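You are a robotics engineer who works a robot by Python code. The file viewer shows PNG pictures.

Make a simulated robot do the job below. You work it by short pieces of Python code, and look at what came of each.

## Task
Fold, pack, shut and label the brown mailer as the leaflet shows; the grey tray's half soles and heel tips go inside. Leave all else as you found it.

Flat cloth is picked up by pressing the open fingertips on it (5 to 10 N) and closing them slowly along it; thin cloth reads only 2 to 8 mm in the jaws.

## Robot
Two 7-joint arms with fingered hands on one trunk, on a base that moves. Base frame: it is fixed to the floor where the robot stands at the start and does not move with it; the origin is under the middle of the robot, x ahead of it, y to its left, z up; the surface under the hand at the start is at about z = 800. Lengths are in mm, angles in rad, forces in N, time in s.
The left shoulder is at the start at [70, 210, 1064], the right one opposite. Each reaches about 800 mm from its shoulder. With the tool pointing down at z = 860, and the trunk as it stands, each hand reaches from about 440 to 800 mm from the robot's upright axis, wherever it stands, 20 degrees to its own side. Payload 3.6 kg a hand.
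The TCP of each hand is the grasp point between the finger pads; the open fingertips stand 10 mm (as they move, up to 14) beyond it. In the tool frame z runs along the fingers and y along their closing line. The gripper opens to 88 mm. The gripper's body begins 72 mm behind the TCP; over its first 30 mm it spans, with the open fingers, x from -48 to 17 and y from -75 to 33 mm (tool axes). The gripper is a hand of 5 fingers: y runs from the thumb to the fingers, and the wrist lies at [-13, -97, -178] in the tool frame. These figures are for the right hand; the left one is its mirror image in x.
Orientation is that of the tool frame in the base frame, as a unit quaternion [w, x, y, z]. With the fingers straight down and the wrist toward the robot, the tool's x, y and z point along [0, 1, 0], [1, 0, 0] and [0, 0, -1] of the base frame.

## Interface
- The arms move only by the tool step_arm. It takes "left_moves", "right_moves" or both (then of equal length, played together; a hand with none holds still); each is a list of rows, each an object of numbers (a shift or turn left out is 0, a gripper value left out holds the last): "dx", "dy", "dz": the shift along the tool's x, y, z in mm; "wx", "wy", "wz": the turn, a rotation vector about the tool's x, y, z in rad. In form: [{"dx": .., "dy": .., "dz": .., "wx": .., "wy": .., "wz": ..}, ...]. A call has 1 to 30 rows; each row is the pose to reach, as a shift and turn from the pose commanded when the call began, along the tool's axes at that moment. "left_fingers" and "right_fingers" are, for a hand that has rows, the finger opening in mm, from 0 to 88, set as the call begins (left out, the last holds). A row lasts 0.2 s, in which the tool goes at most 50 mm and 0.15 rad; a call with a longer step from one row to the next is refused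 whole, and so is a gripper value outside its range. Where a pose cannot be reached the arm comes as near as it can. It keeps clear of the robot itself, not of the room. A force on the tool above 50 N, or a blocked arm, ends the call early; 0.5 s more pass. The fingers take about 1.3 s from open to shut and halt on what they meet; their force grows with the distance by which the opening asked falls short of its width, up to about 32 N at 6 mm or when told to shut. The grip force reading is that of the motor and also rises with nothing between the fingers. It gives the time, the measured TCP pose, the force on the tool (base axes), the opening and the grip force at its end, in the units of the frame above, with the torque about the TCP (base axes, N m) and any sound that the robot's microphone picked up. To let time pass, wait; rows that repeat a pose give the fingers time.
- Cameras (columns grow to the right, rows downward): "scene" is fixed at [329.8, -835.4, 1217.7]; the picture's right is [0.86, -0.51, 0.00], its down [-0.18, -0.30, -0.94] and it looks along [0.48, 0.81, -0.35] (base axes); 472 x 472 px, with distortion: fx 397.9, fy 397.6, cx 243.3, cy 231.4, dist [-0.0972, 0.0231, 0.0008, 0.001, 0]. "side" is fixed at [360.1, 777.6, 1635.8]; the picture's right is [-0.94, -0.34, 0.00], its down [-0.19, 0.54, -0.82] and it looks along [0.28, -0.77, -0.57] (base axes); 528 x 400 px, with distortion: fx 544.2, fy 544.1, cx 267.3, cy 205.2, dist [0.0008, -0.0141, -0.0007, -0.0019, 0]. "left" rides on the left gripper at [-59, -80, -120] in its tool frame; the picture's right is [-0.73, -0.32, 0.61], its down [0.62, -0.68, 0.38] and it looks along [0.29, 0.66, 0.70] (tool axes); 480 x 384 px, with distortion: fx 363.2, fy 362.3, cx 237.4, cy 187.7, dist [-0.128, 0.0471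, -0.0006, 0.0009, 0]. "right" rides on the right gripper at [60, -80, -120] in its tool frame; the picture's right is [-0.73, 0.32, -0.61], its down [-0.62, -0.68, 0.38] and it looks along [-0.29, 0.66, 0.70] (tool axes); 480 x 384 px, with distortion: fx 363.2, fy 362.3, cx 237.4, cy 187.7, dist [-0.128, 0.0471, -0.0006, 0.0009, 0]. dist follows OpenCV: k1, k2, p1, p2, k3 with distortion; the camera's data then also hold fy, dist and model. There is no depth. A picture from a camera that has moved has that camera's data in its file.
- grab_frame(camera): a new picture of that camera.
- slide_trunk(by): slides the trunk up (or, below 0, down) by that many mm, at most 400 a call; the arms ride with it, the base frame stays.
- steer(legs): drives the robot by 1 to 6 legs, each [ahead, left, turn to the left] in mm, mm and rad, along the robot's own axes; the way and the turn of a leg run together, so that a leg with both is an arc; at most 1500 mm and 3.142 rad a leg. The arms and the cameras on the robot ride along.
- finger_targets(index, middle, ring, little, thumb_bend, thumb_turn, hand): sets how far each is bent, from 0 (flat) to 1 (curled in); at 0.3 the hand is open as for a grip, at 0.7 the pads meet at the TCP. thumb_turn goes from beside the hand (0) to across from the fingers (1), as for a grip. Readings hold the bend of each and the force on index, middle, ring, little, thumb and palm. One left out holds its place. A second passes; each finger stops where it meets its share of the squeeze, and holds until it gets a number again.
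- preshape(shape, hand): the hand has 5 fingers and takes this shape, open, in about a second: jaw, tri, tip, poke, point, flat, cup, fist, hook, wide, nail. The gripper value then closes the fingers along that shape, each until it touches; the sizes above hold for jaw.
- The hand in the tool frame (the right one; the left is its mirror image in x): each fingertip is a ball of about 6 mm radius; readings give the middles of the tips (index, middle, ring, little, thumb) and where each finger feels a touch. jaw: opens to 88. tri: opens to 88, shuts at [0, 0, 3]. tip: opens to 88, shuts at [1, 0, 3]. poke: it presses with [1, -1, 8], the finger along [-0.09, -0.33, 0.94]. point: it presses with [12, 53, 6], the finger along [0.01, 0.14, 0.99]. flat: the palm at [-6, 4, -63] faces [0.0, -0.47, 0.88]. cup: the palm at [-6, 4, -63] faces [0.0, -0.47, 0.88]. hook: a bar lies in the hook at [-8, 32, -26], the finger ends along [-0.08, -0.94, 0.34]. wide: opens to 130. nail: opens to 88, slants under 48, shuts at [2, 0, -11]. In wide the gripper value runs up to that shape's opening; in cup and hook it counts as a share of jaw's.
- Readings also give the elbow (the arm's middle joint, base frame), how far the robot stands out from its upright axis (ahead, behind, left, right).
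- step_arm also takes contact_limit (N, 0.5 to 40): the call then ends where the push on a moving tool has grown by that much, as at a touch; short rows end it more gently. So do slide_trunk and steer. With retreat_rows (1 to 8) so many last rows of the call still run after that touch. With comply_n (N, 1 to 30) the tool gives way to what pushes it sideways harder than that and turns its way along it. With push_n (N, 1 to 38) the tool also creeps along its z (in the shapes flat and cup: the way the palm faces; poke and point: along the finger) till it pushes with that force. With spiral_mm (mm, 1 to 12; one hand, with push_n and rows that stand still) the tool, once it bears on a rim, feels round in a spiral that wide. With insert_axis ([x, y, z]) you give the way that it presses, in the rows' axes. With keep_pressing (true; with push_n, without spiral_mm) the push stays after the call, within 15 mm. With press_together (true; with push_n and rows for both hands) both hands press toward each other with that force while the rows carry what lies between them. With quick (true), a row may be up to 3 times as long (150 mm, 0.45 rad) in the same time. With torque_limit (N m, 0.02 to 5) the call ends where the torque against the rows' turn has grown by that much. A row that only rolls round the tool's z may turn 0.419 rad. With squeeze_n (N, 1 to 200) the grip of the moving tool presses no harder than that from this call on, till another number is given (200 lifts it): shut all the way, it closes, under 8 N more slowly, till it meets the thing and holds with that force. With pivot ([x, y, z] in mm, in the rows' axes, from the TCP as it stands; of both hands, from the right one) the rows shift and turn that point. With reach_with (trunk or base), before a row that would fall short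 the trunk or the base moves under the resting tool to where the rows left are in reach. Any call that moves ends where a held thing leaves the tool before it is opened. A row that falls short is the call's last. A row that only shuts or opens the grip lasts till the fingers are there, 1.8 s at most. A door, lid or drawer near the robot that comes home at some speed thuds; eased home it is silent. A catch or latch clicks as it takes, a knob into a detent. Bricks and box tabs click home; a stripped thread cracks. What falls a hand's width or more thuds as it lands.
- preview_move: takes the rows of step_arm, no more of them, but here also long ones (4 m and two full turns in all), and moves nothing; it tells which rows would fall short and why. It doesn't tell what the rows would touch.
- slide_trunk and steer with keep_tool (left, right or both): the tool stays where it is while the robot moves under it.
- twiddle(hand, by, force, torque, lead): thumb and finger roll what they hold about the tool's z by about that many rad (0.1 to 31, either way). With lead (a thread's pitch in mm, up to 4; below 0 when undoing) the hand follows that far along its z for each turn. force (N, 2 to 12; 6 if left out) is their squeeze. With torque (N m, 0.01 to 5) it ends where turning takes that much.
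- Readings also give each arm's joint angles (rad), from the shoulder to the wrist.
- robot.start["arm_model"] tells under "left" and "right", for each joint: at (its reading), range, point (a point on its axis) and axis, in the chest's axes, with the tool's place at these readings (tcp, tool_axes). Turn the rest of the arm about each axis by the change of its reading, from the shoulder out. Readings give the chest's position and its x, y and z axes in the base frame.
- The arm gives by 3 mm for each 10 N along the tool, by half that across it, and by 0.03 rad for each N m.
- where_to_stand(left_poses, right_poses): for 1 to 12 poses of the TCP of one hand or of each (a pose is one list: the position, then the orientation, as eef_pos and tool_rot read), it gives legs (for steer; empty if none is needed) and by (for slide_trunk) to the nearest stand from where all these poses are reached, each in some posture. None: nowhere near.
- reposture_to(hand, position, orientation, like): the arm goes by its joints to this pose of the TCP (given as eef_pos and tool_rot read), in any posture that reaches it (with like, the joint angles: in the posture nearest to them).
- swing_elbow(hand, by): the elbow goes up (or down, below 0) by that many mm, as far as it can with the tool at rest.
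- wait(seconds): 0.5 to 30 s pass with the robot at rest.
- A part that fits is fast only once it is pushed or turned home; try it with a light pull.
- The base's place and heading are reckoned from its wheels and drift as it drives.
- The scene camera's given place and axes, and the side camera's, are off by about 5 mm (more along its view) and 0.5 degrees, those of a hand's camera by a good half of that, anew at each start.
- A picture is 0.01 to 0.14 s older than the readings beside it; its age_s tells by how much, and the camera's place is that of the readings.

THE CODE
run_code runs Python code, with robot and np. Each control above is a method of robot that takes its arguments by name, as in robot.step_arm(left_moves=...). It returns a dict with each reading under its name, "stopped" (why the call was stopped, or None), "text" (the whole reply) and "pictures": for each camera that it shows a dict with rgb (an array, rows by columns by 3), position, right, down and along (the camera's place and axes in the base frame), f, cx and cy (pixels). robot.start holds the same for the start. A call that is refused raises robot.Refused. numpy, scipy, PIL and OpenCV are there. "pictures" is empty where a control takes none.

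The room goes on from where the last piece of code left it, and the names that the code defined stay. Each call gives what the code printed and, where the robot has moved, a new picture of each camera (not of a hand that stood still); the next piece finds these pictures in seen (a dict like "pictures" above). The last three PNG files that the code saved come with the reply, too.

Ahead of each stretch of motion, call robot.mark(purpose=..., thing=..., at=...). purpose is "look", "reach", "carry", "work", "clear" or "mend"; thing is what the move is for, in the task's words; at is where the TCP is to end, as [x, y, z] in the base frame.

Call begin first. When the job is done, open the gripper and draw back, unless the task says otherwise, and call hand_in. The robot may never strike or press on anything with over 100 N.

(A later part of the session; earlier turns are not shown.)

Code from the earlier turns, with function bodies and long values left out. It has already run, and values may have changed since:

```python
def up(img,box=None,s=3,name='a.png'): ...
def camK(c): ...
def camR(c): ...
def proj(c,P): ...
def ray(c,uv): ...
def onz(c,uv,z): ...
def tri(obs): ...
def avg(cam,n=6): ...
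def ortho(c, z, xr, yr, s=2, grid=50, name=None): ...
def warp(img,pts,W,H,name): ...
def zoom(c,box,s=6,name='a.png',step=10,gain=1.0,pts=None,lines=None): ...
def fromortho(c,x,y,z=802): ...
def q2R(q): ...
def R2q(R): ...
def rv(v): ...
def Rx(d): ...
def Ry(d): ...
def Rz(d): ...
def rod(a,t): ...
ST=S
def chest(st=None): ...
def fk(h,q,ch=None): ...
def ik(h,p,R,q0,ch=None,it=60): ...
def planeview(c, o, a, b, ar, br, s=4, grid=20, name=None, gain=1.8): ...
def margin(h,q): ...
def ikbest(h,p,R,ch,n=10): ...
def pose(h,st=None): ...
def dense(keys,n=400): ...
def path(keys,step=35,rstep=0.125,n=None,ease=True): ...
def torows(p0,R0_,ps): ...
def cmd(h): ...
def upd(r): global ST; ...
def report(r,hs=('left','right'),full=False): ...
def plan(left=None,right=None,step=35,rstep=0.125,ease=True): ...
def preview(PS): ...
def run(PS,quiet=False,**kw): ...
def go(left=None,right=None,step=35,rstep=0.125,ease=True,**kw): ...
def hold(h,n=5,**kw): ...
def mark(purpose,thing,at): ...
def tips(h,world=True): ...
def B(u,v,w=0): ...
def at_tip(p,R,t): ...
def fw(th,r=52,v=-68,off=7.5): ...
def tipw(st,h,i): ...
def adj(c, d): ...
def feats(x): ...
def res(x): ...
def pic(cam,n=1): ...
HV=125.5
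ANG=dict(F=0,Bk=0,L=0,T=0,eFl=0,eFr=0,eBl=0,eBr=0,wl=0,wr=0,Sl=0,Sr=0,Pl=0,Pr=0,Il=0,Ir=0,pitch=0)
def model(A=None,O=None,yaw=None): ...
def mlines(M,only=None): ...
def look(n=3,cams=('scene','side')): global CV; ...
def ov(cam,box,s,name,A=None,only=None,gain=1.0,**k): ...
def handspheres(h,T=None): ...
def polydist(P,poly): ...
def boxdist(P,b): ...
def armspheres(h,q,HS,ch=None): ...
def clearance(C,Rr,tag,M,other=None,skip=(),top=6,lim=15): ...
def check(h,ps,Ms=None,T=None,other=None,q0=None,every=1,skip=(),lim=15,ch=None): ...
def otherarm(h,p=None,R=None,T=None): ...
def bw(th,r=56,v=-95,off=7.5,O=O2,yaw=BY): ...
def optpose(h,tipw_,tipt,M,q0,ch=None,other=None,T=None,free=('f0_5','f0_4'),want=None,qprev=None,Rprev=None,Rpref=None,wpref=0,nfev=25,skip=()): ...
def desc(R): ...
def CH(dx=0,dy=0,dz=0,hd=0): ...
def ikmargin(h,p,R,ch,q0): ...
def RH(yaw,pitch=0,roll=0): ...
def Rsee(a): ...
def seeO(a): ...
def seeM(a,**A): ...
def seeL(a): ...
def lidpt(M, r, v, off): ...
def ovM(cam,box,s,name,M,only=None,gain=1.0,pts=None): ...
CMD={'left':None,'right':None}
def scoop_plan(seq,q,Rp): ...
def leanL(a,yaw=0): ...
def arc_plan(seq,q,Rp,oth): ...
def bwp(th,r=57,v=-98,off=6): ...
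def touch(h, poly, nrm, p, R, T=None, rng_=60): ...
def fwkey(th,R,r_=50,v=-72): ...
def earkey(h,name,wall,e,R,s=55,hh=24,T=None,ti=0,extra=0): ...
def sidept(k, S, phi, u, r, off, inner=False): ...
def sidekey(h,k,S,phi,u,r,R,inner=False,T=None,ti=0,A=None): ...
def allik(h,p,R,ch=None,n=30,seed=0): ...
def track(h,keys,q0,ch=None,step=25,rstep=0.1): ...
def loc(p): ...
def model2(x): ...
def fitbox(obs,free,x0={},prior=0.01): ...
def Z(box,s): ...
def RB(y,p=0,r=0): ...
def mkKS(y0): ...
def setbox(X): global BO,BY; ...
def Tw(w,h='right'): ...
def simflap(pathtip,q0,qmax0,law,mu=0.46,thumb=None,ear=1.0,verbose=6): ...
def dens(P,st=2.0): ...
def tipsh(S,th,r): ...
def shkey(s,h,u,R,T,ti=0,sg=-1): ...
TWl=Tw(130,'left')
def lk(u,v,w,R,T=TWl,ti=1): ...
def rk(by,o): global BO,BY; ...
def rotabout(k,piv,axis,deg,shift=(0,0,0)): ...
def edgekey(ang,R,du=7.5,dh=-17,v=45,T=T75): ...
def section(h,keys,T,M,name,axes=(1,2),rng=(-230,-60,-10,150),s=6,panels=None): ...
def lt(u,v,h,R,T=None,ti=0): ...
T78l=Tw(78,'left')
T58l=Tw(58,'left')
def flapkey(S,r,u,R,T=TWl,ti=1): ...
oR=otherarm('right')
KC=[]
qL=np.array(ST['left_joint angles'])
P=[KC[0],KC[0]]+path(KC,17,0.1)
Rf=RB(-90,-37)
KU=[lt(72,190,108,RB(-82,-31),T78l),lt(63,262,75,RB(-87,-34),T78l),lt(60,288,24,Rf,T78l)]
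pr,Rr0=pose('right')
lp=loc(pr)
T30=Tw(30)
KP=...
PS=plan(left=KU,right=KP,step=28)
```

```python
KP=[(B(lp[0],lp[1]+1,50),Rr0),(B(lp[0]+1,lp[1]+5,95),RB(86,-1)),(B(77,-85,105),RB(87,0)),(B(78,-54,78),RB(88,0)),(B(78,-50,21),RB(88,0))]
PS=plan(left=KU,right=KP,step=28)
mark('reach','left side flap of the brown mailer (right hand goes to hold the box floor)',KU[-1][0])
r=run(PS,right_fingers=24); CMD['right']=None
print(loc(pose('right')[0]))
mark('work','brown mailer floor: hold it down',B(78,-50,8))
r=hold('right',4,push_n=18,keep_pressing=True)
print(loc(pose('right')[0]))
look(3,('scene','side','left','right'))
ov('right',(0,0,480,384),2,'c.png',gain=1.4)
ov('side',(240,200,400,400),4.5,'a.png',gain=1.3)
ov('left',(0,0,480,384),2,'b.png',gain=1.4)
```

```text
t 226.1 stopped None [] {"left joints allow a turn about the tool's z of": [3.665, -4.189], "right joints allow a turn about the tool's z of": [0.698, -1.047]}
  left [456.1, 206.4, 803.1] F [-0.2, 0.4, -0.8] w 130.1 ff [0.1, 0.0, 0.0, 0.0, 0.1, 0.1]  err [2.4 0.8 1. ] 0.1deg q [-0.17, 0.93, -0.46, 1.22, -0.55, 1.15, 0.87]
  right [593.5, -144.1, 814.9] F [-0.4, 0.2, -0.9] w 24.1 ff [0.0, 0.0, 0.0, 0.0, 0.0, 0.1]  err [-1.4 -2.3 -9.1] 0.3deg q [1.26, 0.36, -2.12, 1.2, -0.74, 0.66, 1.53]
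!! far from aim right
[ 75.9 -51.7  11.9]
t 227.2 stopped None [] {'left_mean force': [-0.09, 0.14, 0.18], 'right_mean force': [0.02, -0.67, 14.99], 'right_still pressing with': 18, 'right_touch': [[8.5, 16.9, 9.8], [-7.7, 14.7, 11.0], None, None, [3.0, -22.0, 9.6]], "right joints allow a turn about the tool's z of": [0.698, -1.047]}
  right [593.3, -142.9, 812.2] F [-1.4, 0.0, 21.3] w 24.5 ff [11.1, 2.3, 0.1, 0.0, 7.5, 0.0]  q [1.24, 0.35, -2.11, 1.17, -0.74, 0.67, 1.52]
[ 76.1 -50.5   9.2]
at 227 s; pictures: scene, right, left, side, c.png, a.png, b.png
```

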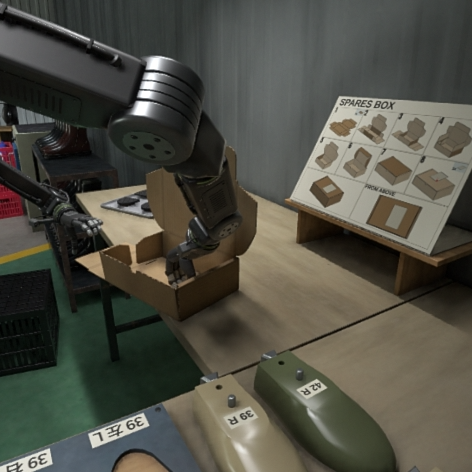

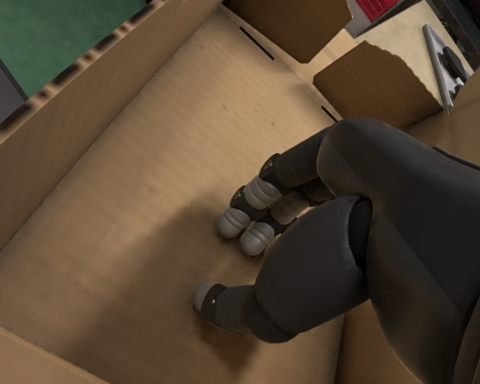

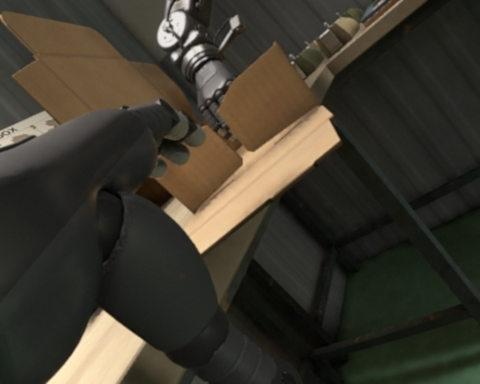

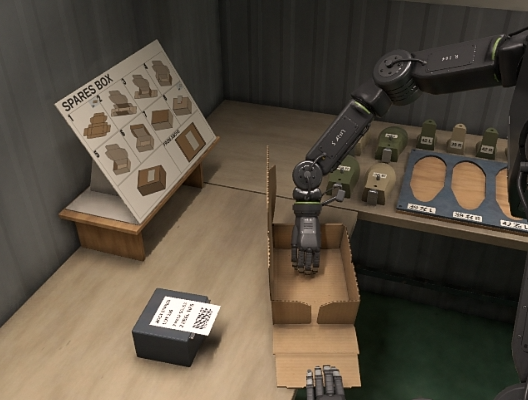

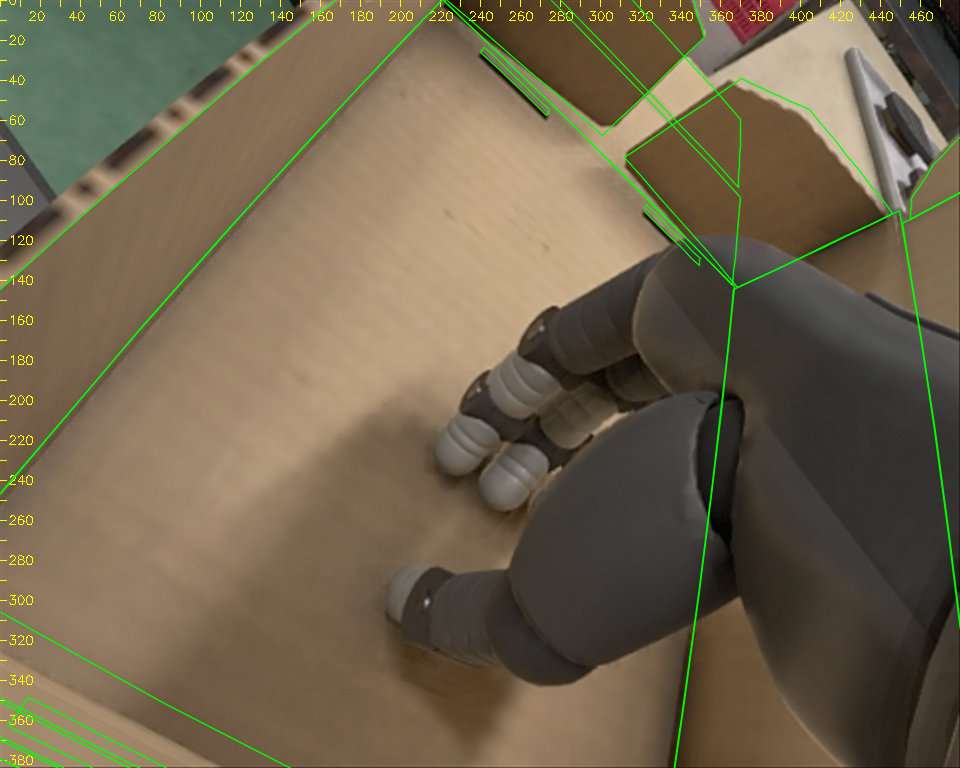

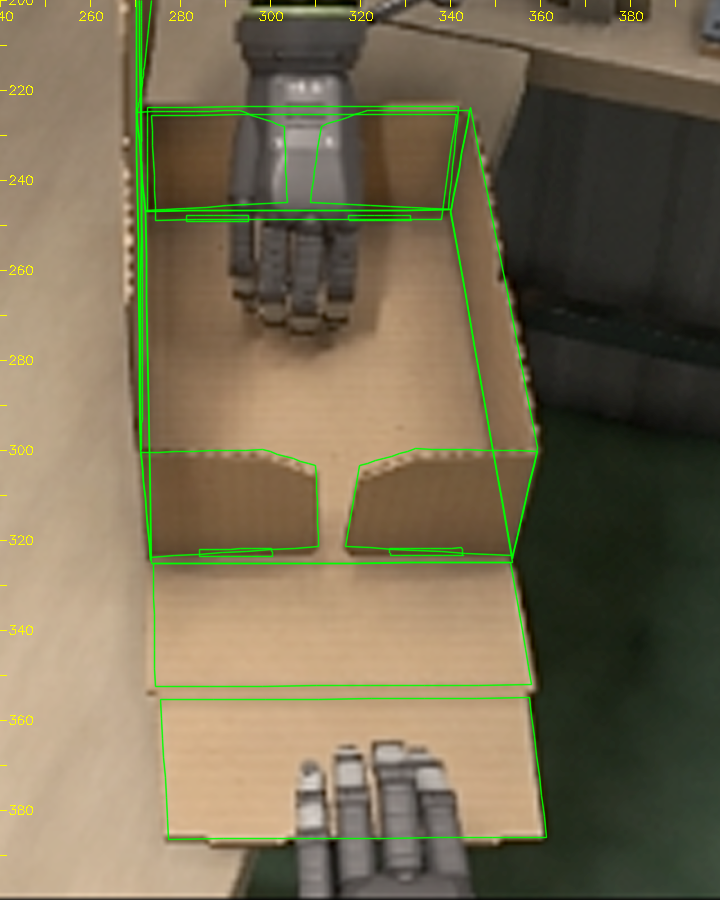

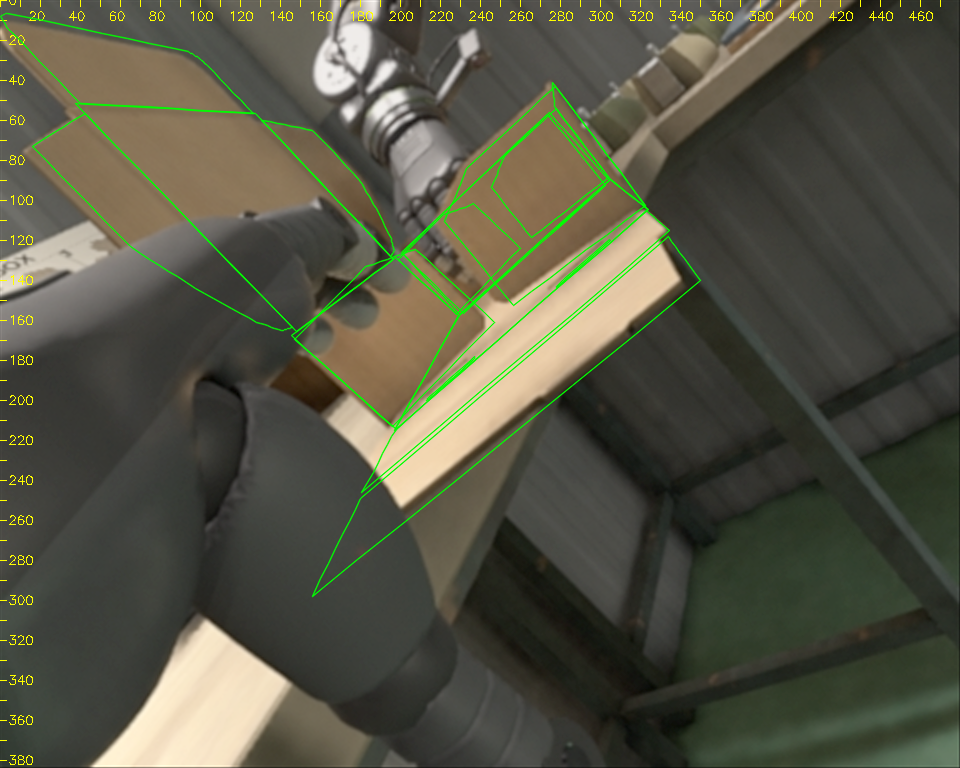

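```python
oR=otherarm('right')
KU2=[lt(60,289,4,Rf,T78l),lt(60,284,-17,Rf,T78l),lt(60,264,-19,Rf,T78l)]
spec=(((0,0,59),60,-37),((20,6,58),62,-35),((45,12,55),64,-32),((70,18,51),66,-30),((88,22,49),68,-30))
KS=[shkey(*tipsh(*p),u,RB(-90,pp),T78l,sg=1) for p,u,pp in spec]
MS=[model(dict(Sl=p[0],Pl=p[1]/2,Il=p[1]/2)) for p,u,pp in spec]
check('left',KU2,model(),T78l,oR,lim=15); check('left',KS,MS,T78l,oR,lim=15)
P1=path([cmd('left')]+KU2,16,0.1,n=5)
P2=path(KU2[-1:]+KS,20,0.1)
preview({'left':P1+P2})
mark('reach','left side flap of the brown mailer: fingers under it',KU2[-1][0])
r=run({'left':P1},left_fingers=78)
print(np.round([loc(t) for t in tips('left')],1))
if not r['stopped'] and abs(ST['left_width']-78)<4:
    mark('work','left side wall of the brown mailer: raise it',KS[-1][0])
    r=run({'left':P2})
    print(np.round([loc(t) for t in tips('left')],1),ST['right_ft_force'])
look(3,('scene','side','left','right'))
A=dict(Sl=88,Pl=11,Il=11)
ov('right',(100,0,480,250),2.5,'c.png',A,gain=1.4)
ov('scene',(60,170,260,330),5,'a.png',A,gain=1.3)
ov('left',(0,0,480,384),2,'b.png',A,gain=1.4)
```

```text
0 [453. 207. 782.] ik 0/0 m0.21 j6 [(9.7, 'Il', 'f1_5')]
1 [455. 202. 761.] ik 0/0 m0.17 j6 [(7.5, 'Il', 'f1_4')]
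2 [462. 183. 759.] ik 0/0 m0.22 j6 [(-5.7, 'Il', 'f2_4')]
0 [463. 180. 771.] ik 0/0 m0.25 j6 [(-3.0, 'Il', 'f0_4')]
1 [467. 174. 825.] ik 0/0 m0.43 j6 [(-7.1, 'Il', 'f0_4')]
2 [482. 141. 878.] ik 0/0 m0.66 j6 [(-7.3, 'Il', 'f1_4')]
3 [502.  90. 906.] ik 0/0 m0.64 j4 [(-0.4, 'Il', 'f1_5')]
4 [519.  50. 908.] ik 0/0 m0.63 j4 [(-0.5, 'Il', 'f1_5')]
18 rows; every row is in reach
left fingertips at the last pose, as now bent (base frame): [[535.0, -2.0, 954.0], [549.0, 1.0, 953.0], [562.0, 7.0, 956.0], [572.0, 26.0, 969.0], [498.0, 114.0, 884.0]]
t 229.0 stopped None [] {'left_touch': [None, [8.8, 59.0, -22.0], None, None, None], 'right_still pressing with': 18, 'right_touch': [[7.8, 18.9, 10.7], [-7.8, 17.5, 9.0], None, None, [3.3, -23.5, 9.7]], "left joints allow a turn about the tool's z of": [3.665, -4.189]}
  left [464.5, 183.9, 762.2] F [-0.1, 0.9, 0.4] w 77.3 ff [0.1, 0.9, 0.0, 0.0, 0.1, 0.1]  err [2.5 0.8 3.1] 0.1deg q [-0.05, 0.79, -0.53, 1.02, -0.61, 1.2, 0.82]
[[ 62.7 262.9 -15.7]
 [ 77.2 261.9 -15.5]
 [ 90.6 264.2 -12.6]
 [104.2 274.   -3.1]
 [ 67.9 337.1 -70.1]]
t 233.2 stopped None [] {'left_touch': [[-7.6, 50.2, 7.8], None, None, None, None], 'right_still pressing with': 18, 'right_touch': [[8.6, 22.0, 9.4], [-6.7, 17.3, 9.2], None, None, [3.2, -23.6, 10.0]], "left joints allow a turn about the tool's z of": [4.189, -2.094]}
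  left [521.4, 50.7, 908.8] F [-0.6, 2.2, 0.0] w 78.3 ff [1.5, 0.0, 0.0, 0.1, 0.0, 0.0]  err [2.3 0.2 1. ] 0.3deg q [0.14, 1.06, -0.78, 1.89, -0.93, 0.49, 1.6]
[[ 70.6 116.5 124.5]
 [ 85.2 115.7 125.9]
 [ 98.2 116.6 129.6]
 [111.3 124.4 140.8]
 [ 75.5 195.6  81. ]] [-0.7, 1.1, 16.6]
at 233 s; pictures: scene, left, side, c.png, a.png, b.png
```

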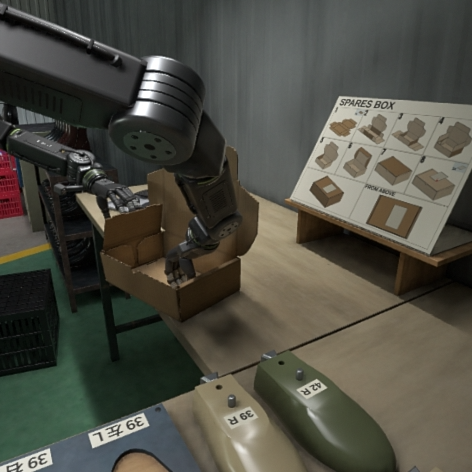

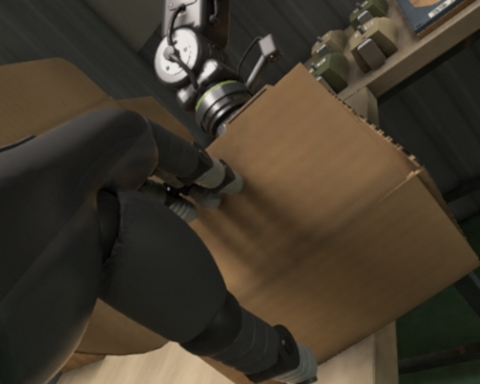

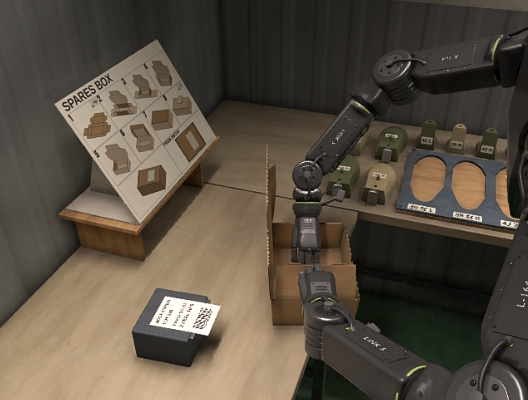

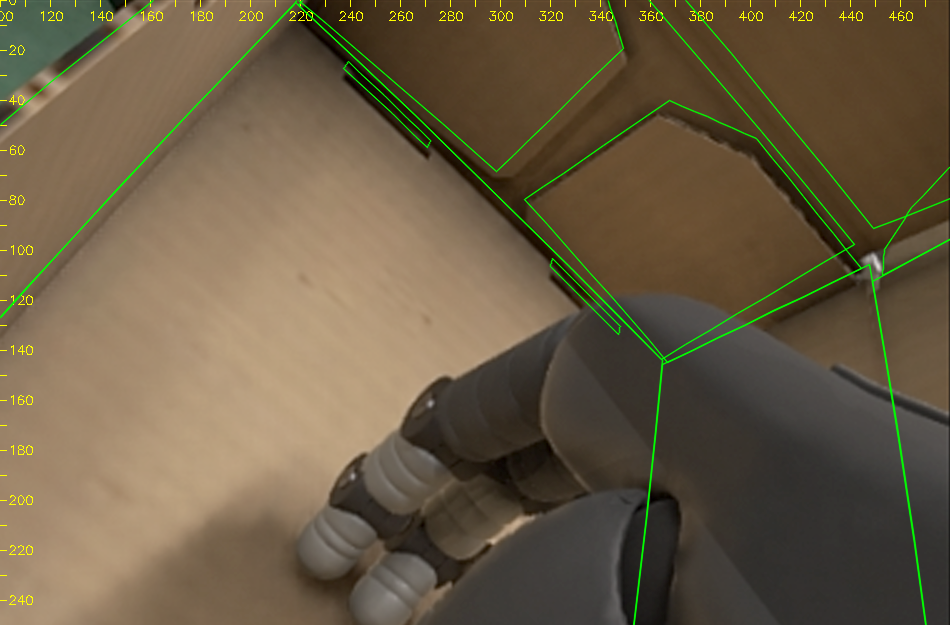

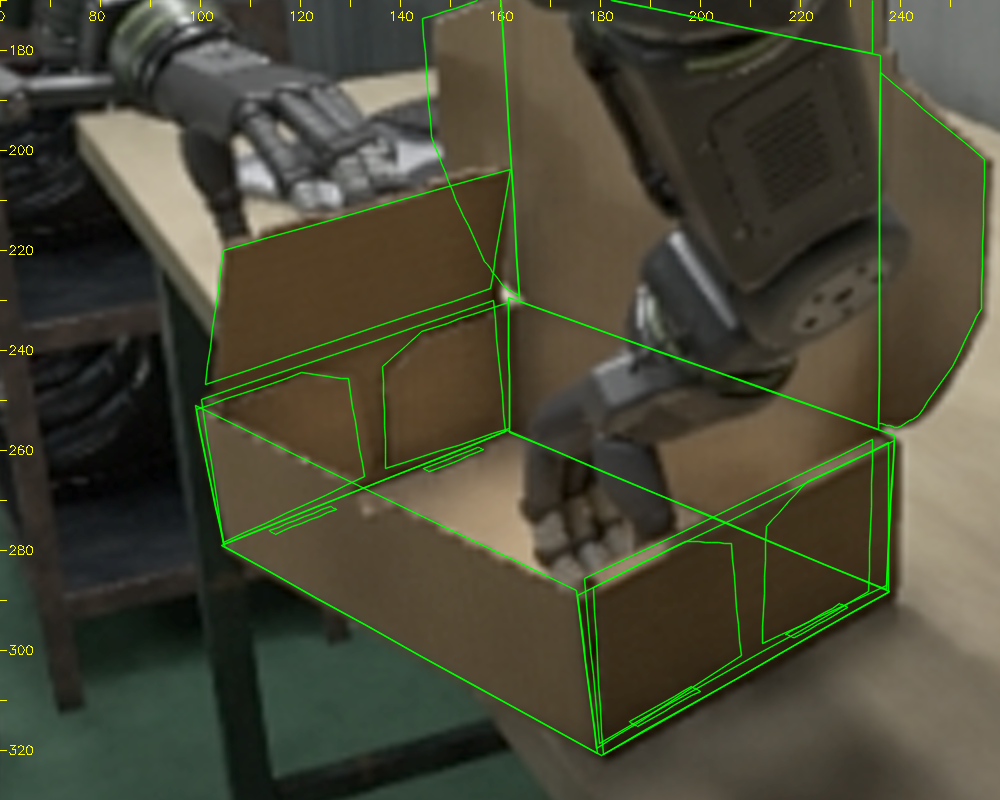

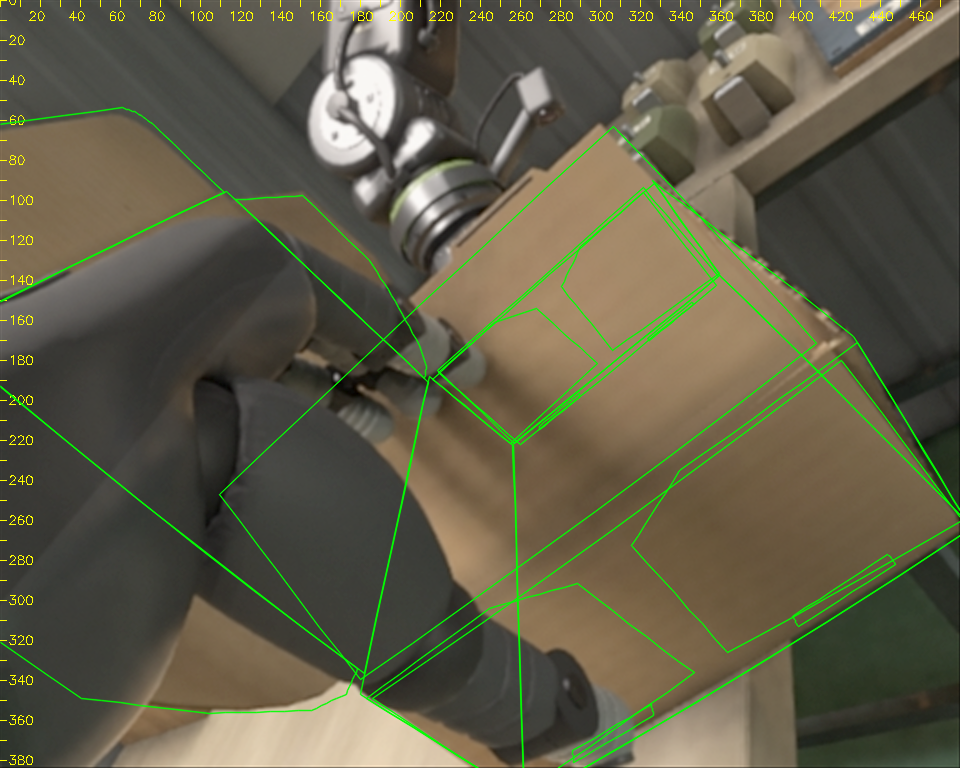

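```python
BO=B(0.5,-2.5,0)
K1=[shkey(*tipsh(*p),u,R,T78l,sg=1) for p,u,R in (((91,40,51),70,RB(-90,-29)),((91,60,52),70,RB(-90,-27)),((91,79,52),70,RB(-90,-25)))]
K2=[shkey(s,h,71,R,T58l,sg=1) for s,h,R in ((56,80,RB(-90,-26)),(55,62,RB(-90,-20)),(51,46,RB(-90,-13)))]
for k in K1: print(np.round([loc(k[0]+k[1]@t) for t in T78l[[0,1,4]]]).tolist())
for k in K2: print(np.round([loc(k[0]+k[1]@t) for t in T58l[[0,1,4]]]).tolist())
check('left',K1[-1:],model(dict(Sl=91,Pl=40,Il=39)),T78l,oR,lim=30); check('left',K2[-1:],model(dict(Sl=88,Pl=66,Il=66)),T58l,oR,lim=30)
mark('work','left inner wall of the brown mailer: fold it down',K2[-1][0])
r=go(left=K1,step=13,rstep=0.08)
print(np.round([loc(t) for t in tips('left')],1),ST['right_ft_force'])
look(2,('scene','side','left','right'))
A=dict(Sl=91,Pl=40,Il=39)
ov('right',(100,0,480,250),2.5,'c.png',A,gain=1.6)
ov('scene',(60,170,260,330),5,'a.png',A,gain=1.3)
ov('left',(0,0,480,384),2,'b.png',A,gain=1.4,only=('Sl','Il','F','eFl'))
```

```text
[[70.0, 94.0, 119.0], [84.0, 93.0, 119.0], [75.0, 173.0, 77.0]]
[[70.0, 79.0, 107.0], [84.0, 78.0, 107.0], [75.0, 159.0, 67.0]]
[[70.0, 70.0, 91.0], [84.0, 69.0, 91.0], [75.0, 151.0, 54.0]]
[[71.0, 69.0, 80.0], [85.0, 69.0, 80.0], [76.0, 133.0, 49.0]]
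[[71.0, 70.0, 62.0], [85.0, 70.0, 62.0], [76.0, 137.0, 38.0]]
[[71.0, 74.0, 46.0], [85.0, 74.0, 46.0], [76.0, 143.0, 30.0]]
0 [538.   6. 878.] ik 0/0 m0.70 j4 [(0.1, 'Il', 'f1_5'), (19.7, 'Sl', 'f4_5'), (22.2, 'eFl', 'f4_5'), (26.3, 'eBl', 'f4_5')]
0 [540.   5. 844.] ik 0/0 m0.56 j7 [(2.9, 'Il', 'f0_5'), (9.6, 'Sl', 'f4_5'), (14.1, 'eFl', 'f4_5'), (17.9, 'eBl', 'f4_5'), (27.9, 'table', 'f4_5'), (28.3, 'base', 'f4_5')]
t 235.0 stopped None [] {'left_touch': [[-5.0, 44.7, 8.0], [6.3, 48.3, 9.7], None, None, None], 'right_still pressing with': 18, 'right_touch': [[7.9, 19.3, 9.8], [-9.8, 15.4, 10.6], None, None, [4.6, -19.7, 10.6]], "left joints allow a turn about the tool's z of": [4.363, -0.175]}
  left [542.4, 6.6, 878.1] F [-1.2, 1.6, 0.9] w 78.2 ff [0.6, 1.3, 0.0, 0.0, 0.0, 0.1]  err [4.4 0.5 0.6] 0.5deg q [0.38, 0.94, -1.05, 1.81, -1.23, 0.4, 1.89]
[[ 74.3  66.5  91. ]
 [ 89.2  65.8  92.4]
 [102.1  68.5  95.6]
 [115.1  75.3 107.4]
 [ 79.7 151.4  53.7]] [-1.7, 2.4, 17.5]
at 235 s; pictures: scene, left, side, c.png, a.png, b.png
```

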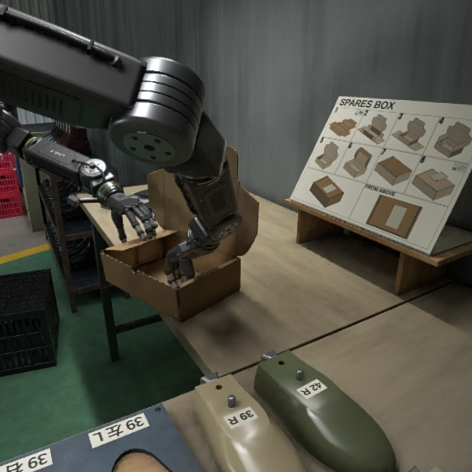

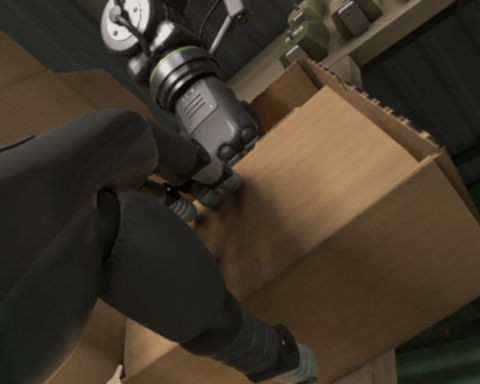

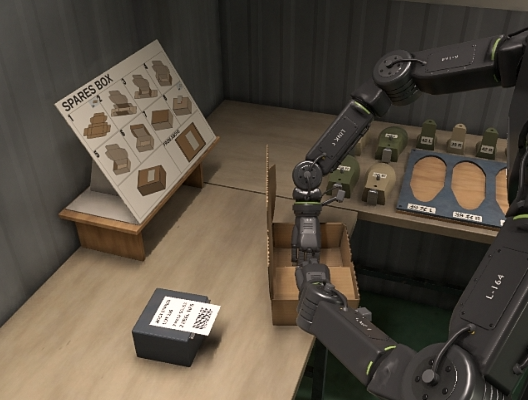

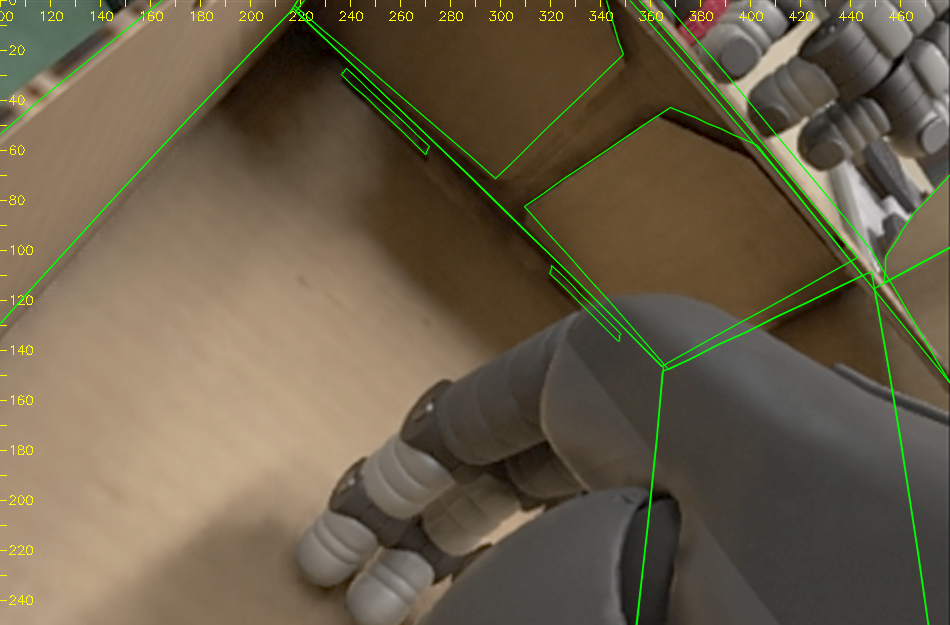

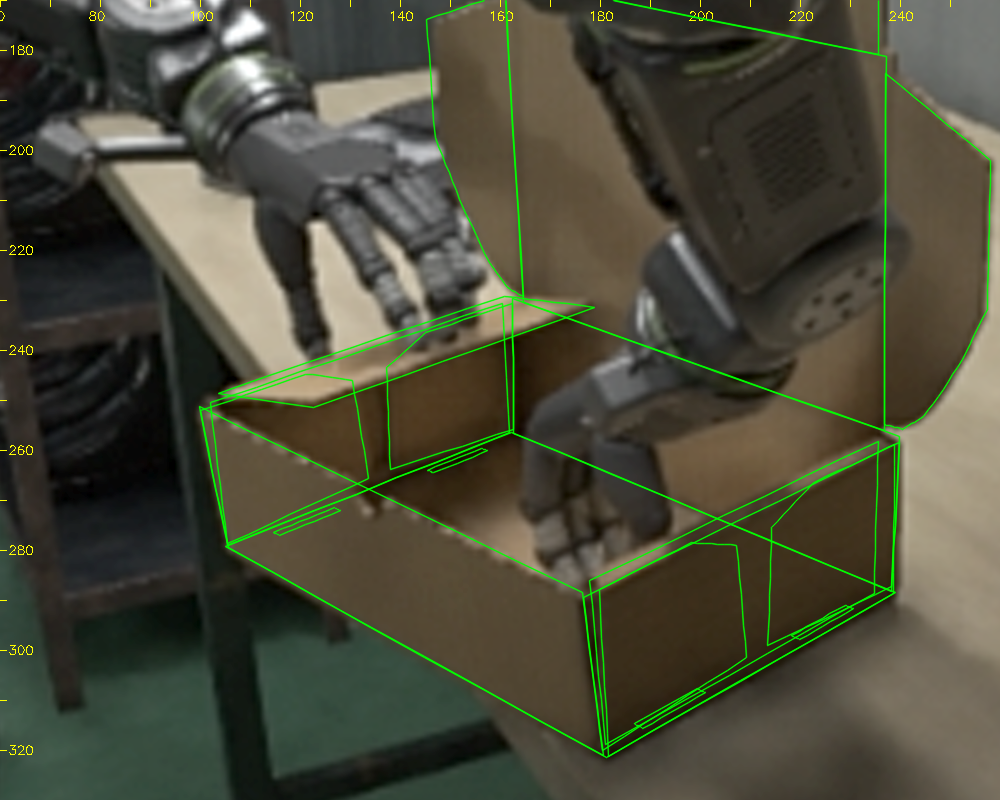

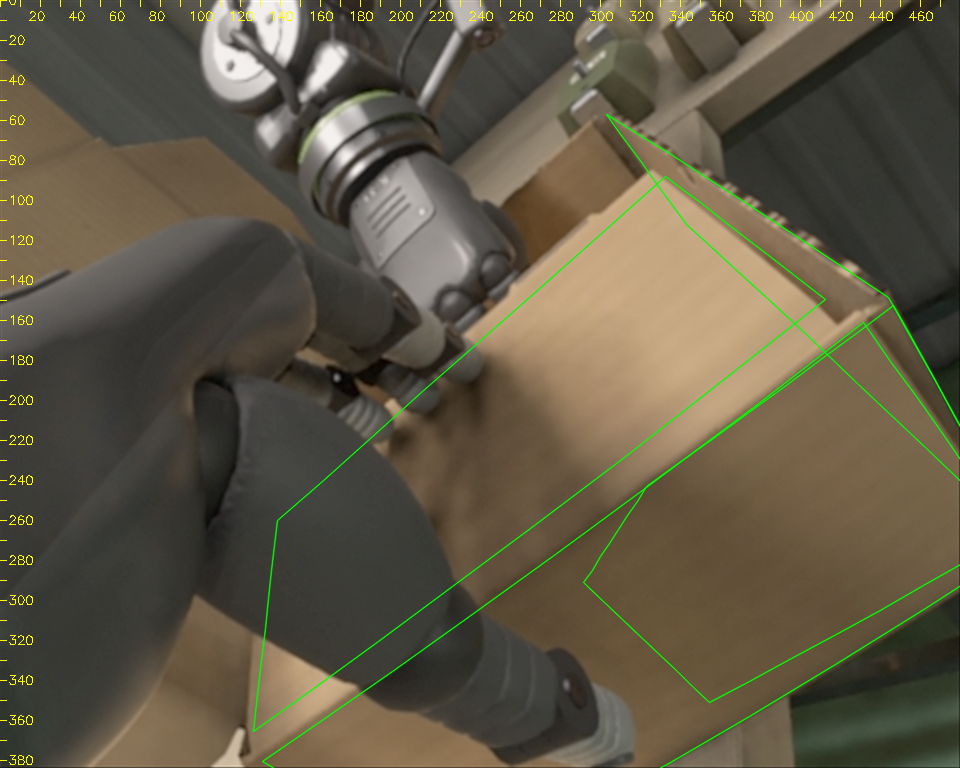

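```python
kp=(B(76,HV-3,31),RB(-88,-1))
P=plan(left=K2,step=12,rstep=0.08)
preview({'left':P['left']+path([K2[-1],kp,(B(76,HV-1,8),RB(-88,-1))],12,0.08)})
r=run(P,left_fingers=58); print(np.round([loc(t) for t in tips('left')],1))
look(2,('scene','side','left','right'))
A=dict(Sl=88,Pl=66,Il=66)
ov('right',(100,0,480,250),2.5,'c.png',A,gain=1.6)
ov('left',(0,0,480,384),2,'b.png',A,gain=1.4,only=('Sl','Il','F','eFl'))
```

```text
11 rows; every row is in reach
left fingertips at the last pose, as now bent (base frame): [[550.0, -25.0, 809.0], [563.0, -21.0, 809.0], [575.0, -14.0, 812.0], [587.0, -8.0, 826.0], [519.0, 62.0, 808.0]]
t 236.7 stopped None [] {'left_touch': [[-5.0, 32.8, 6.5], [10.3, 33.2, 7.0], None, None, None], 'right_still pressing with': 18, 'right_touch': [[7.3, 17.9, 10.0], None, None, None, [4.1, -21.0, 10.2]], "left joints allow a turn about the tool's z of": [4.712, 0.0]}
  left [543.2, 6.0, 845.1] F [-0.8, -0.3, 2.6] w 59.7 ff [0.9, 1.9, 0.0, 0.0, 0.0, 0.0]  err [3.6 1.2 1.3] 0.6deg q [0.58, 0.9, -1.29, 1.79, -1.73, 0.41, 2.44]
[[ 74.9  73.   47.5]
 [ 89.3  73.7  47. ]
 [103.1  74.   50.5]
 [115.4  78.8  59.8]
 [ 79.3 143.2  31.4]]
at 237 s; pictures: scene, left, side, c.png, b.png
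```

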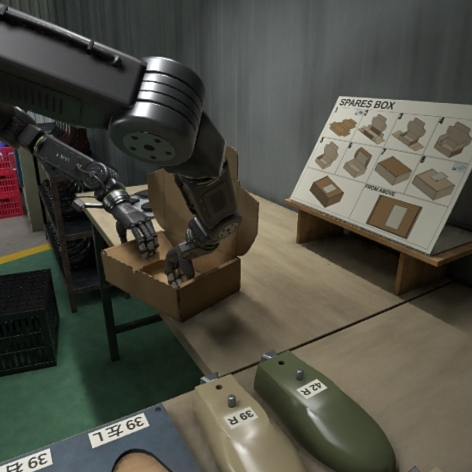

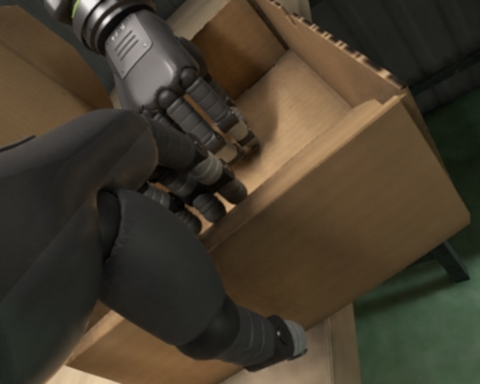

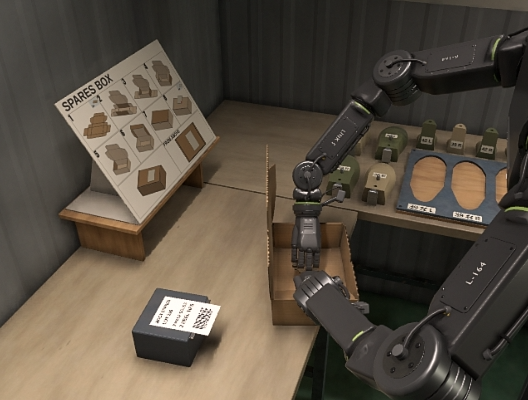

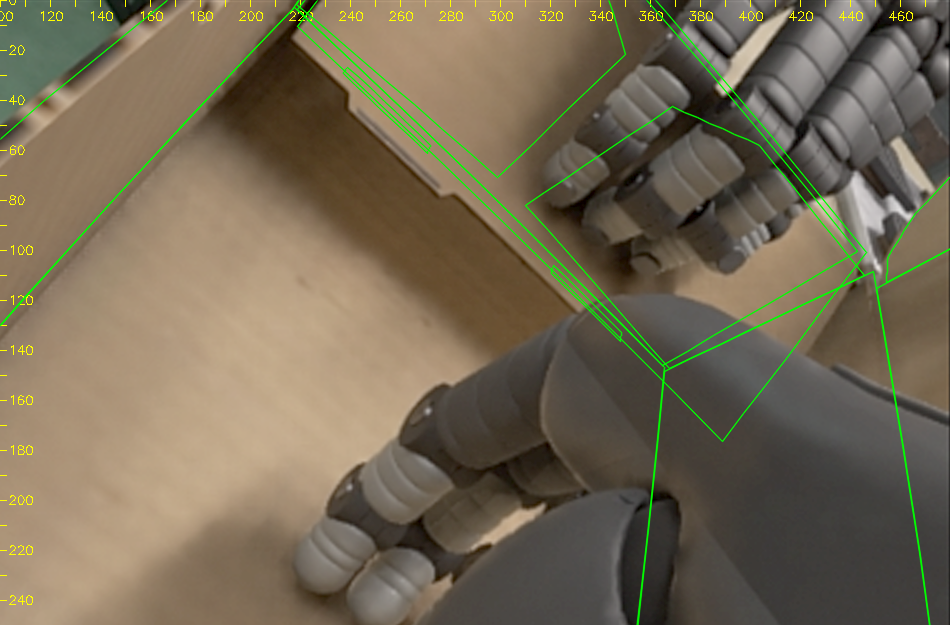

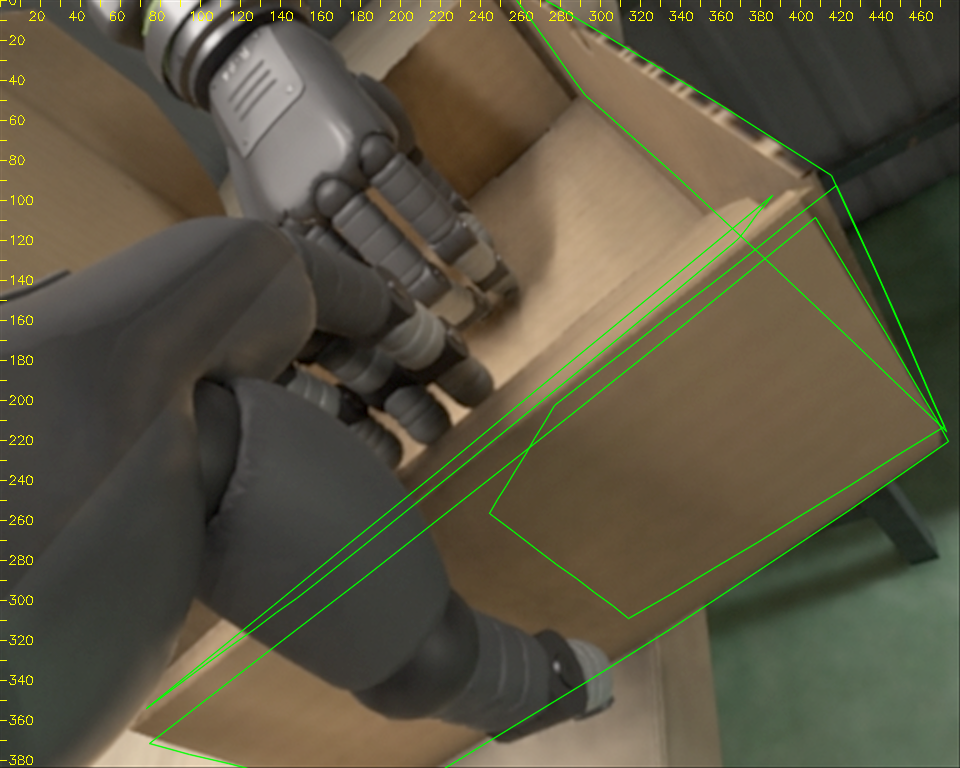

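```python
kp=(B(74,HV-1,30),RB(-88,-1))
P=path([cmd('left'),kp],12,0.08,4,ease=False); P+=[P[-1]]*4
mark('work','left inner wall of the brown mailer: press it out against the ears',kp[0])
r=run({'left':P},left_fingers=0,squeeze_n=9); print(np.round([loc(t) for t in tips('left')],1),ST['right_ft_force'],ST['left_finger_force'])
look(2,('scene','side','left','right'))
A=dict(Sl=90,Pl=90,Il=90)
ov('right',(100,0,480,250),2.5,'c.png',A,gain=1.6,only=('base','slot0l','slot1l'))
ov('left',(0,0,480,384),2,'b.png',A,gain=1.4,only=('Sl','Il','F'))
```

```text
t 238.9 stopped None [] {'left_mean force': [0.54, -1.83, 2.24], 'left_touch': [[-5.3, 32.3, 4.8], [9.8, 33.7, 6.0], [24.1, 31.2, 1.6], None, None], 'right_mean force': [-1.75, 2.01, 18.81], 'right_still pressing with': 18, 'right_touch': [[8.8, 18.2, 8.8], [-7.4, 16.0, 8.4], None, None, [2.6, -20.0, 9.6]], "left joints allow a turn about the tool's z of": [4.887, -0.175]}
  left [534.6, 17.3, 834.2] F [-0.1, -1.3, 2.6] w 42.4 ff [0.6, 0.6, 1.6, 0.0, 0.0, 0.0]  err [ 2.2 -1.2  1.2] 0.4deg q [0.6, 0.87, -1.28, 1.83, -2.08, 0.62, 2.81]
[[ 71.1  85.3  29.2]
 [ 87.2  85.5  29.8]
 [ 99.9  87.6  32.1]
 [112.7  88.8  43.2]
 [ 75.3 138.2  27.3]] [-1.4, 3.4, 18.4] 0.1
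at 240 s; pictures: scene, left, side, c.png, b.png
```

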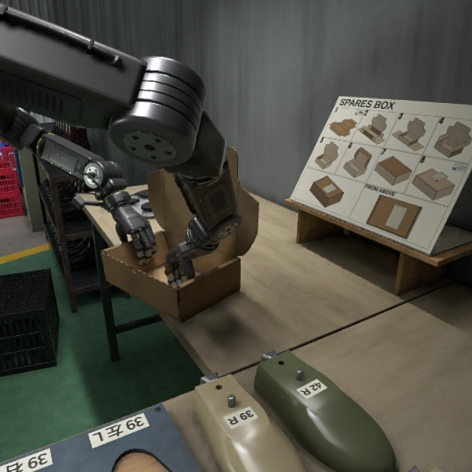

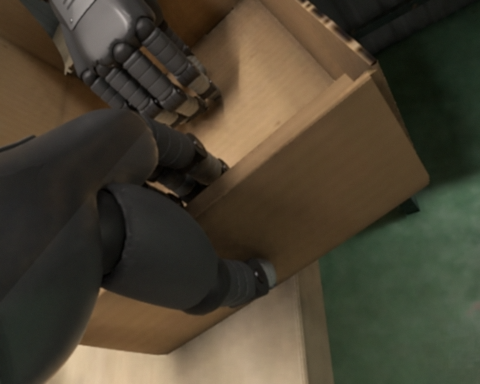

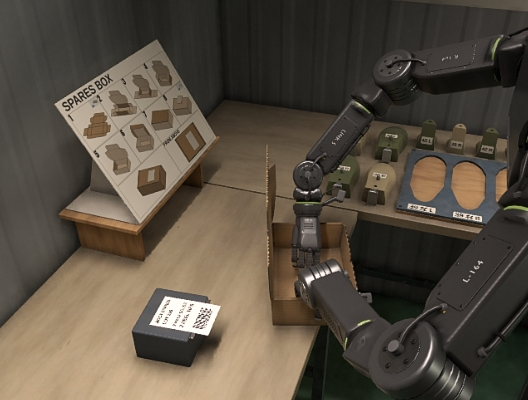

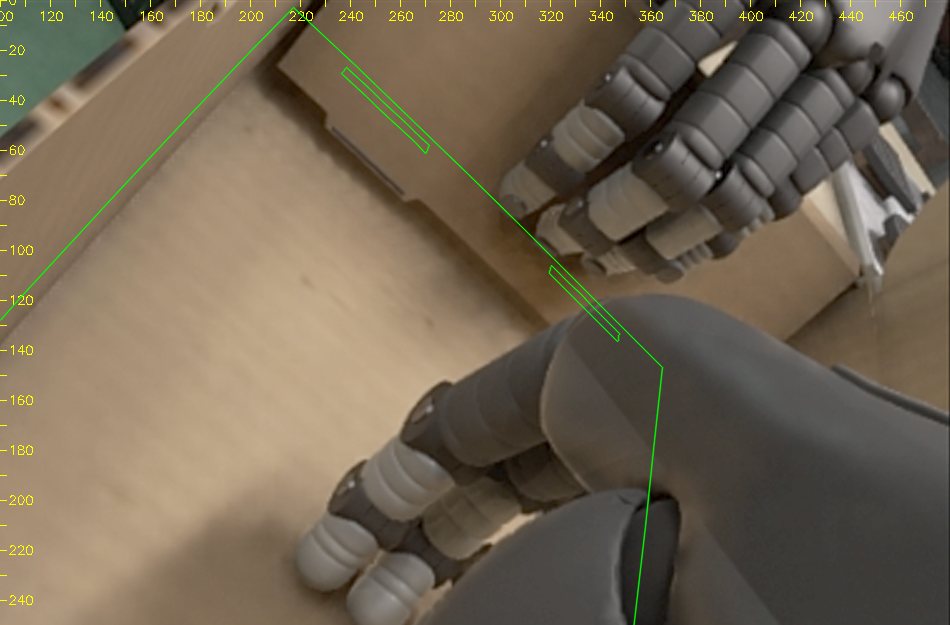

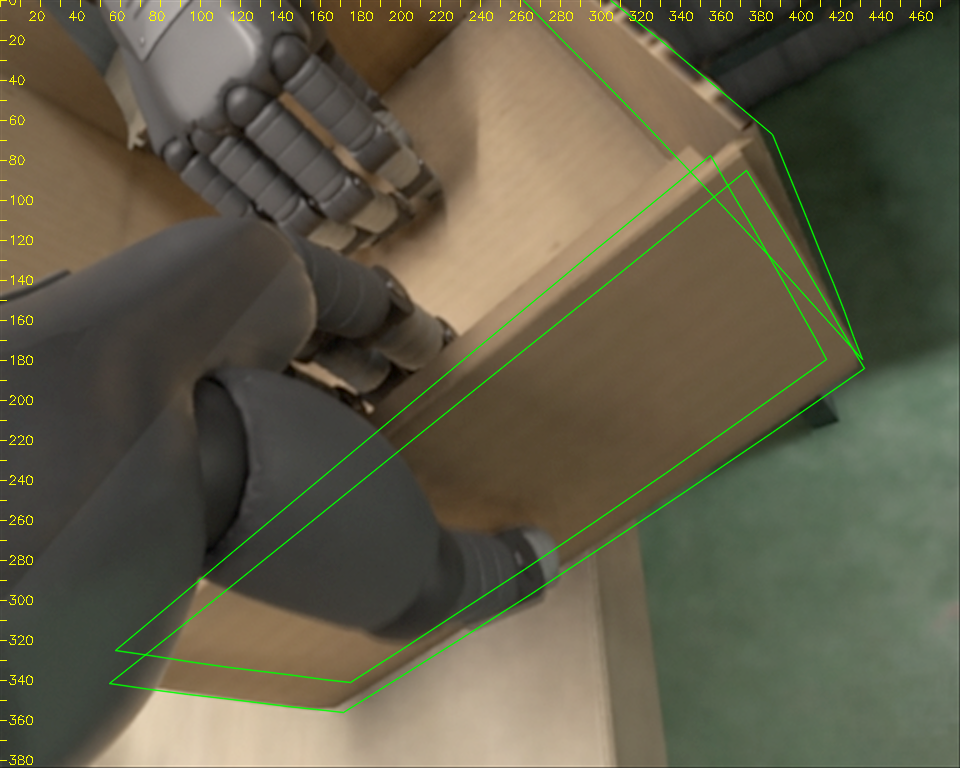

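```python
kp=(B(74,HV+2,30),RB(-88,-1))
r=run({'left':path([cmd('left'),kp],12,0.08,3,ease=False)+[kp]*4},left_fingers=0); print(np.round([loc(t) for t in tips('left')],1),ST['right_ft_force'],ST['left_finger_force'])
look(2,('scene','side','left','right'))
ov('right',(100,0,480,250),2.5,'c.png',A,gain=1.6,only=('base','slot0l','slot1l'))
ov('left',(0,0,480,384),2,'b.png',A,gain=1.4,only=('Sl','Il','F'))
```

```text
t 242.1 stopped None [] {'left_mean force': [0.67, 0.92, 0.08], 'left_touch': [[-4.6, 26.1, 3.8], [10.4, 27.7, 4.2], [23.1, 27.0, 1.1], None, [0.4, 2.1, 2.0]], 'right_mean force': [-2.65, 0.94, 19.61], 'right_still pressing with': 18, 'right_touch': [[7.7, 20.3, 9.4], [-8.1, 17.2, 10.3], None, None, [2.9, -21.1, 11.1]], "left joints allow a turn about the tool's z of": [4.887, -0.175]}
  left [534.2, 20.8, 833.2] F [0.9, 0.5, 0.2] w 24.6 ff [2.9, 0.8, 1.3, 0.0, 6.2, 0.0]  err [ 2.8 -0.5  0.2] 0.5deg q [0.6, 0.88, -1.28, 1.83, -2.08, 0.62, 2.81]
[[ 72.4  95.9  28.1]
 [ 88.2  94.3  27.3]
 [100.8  96.5  31.3]
 [114.1  92.6  40.9]
 [ 76.3 128.1  28.4]] [-2.4, 0.5, 17.2] 9.4
at 242 s; pictures: scene, right, left, side, c.png, b.png
```

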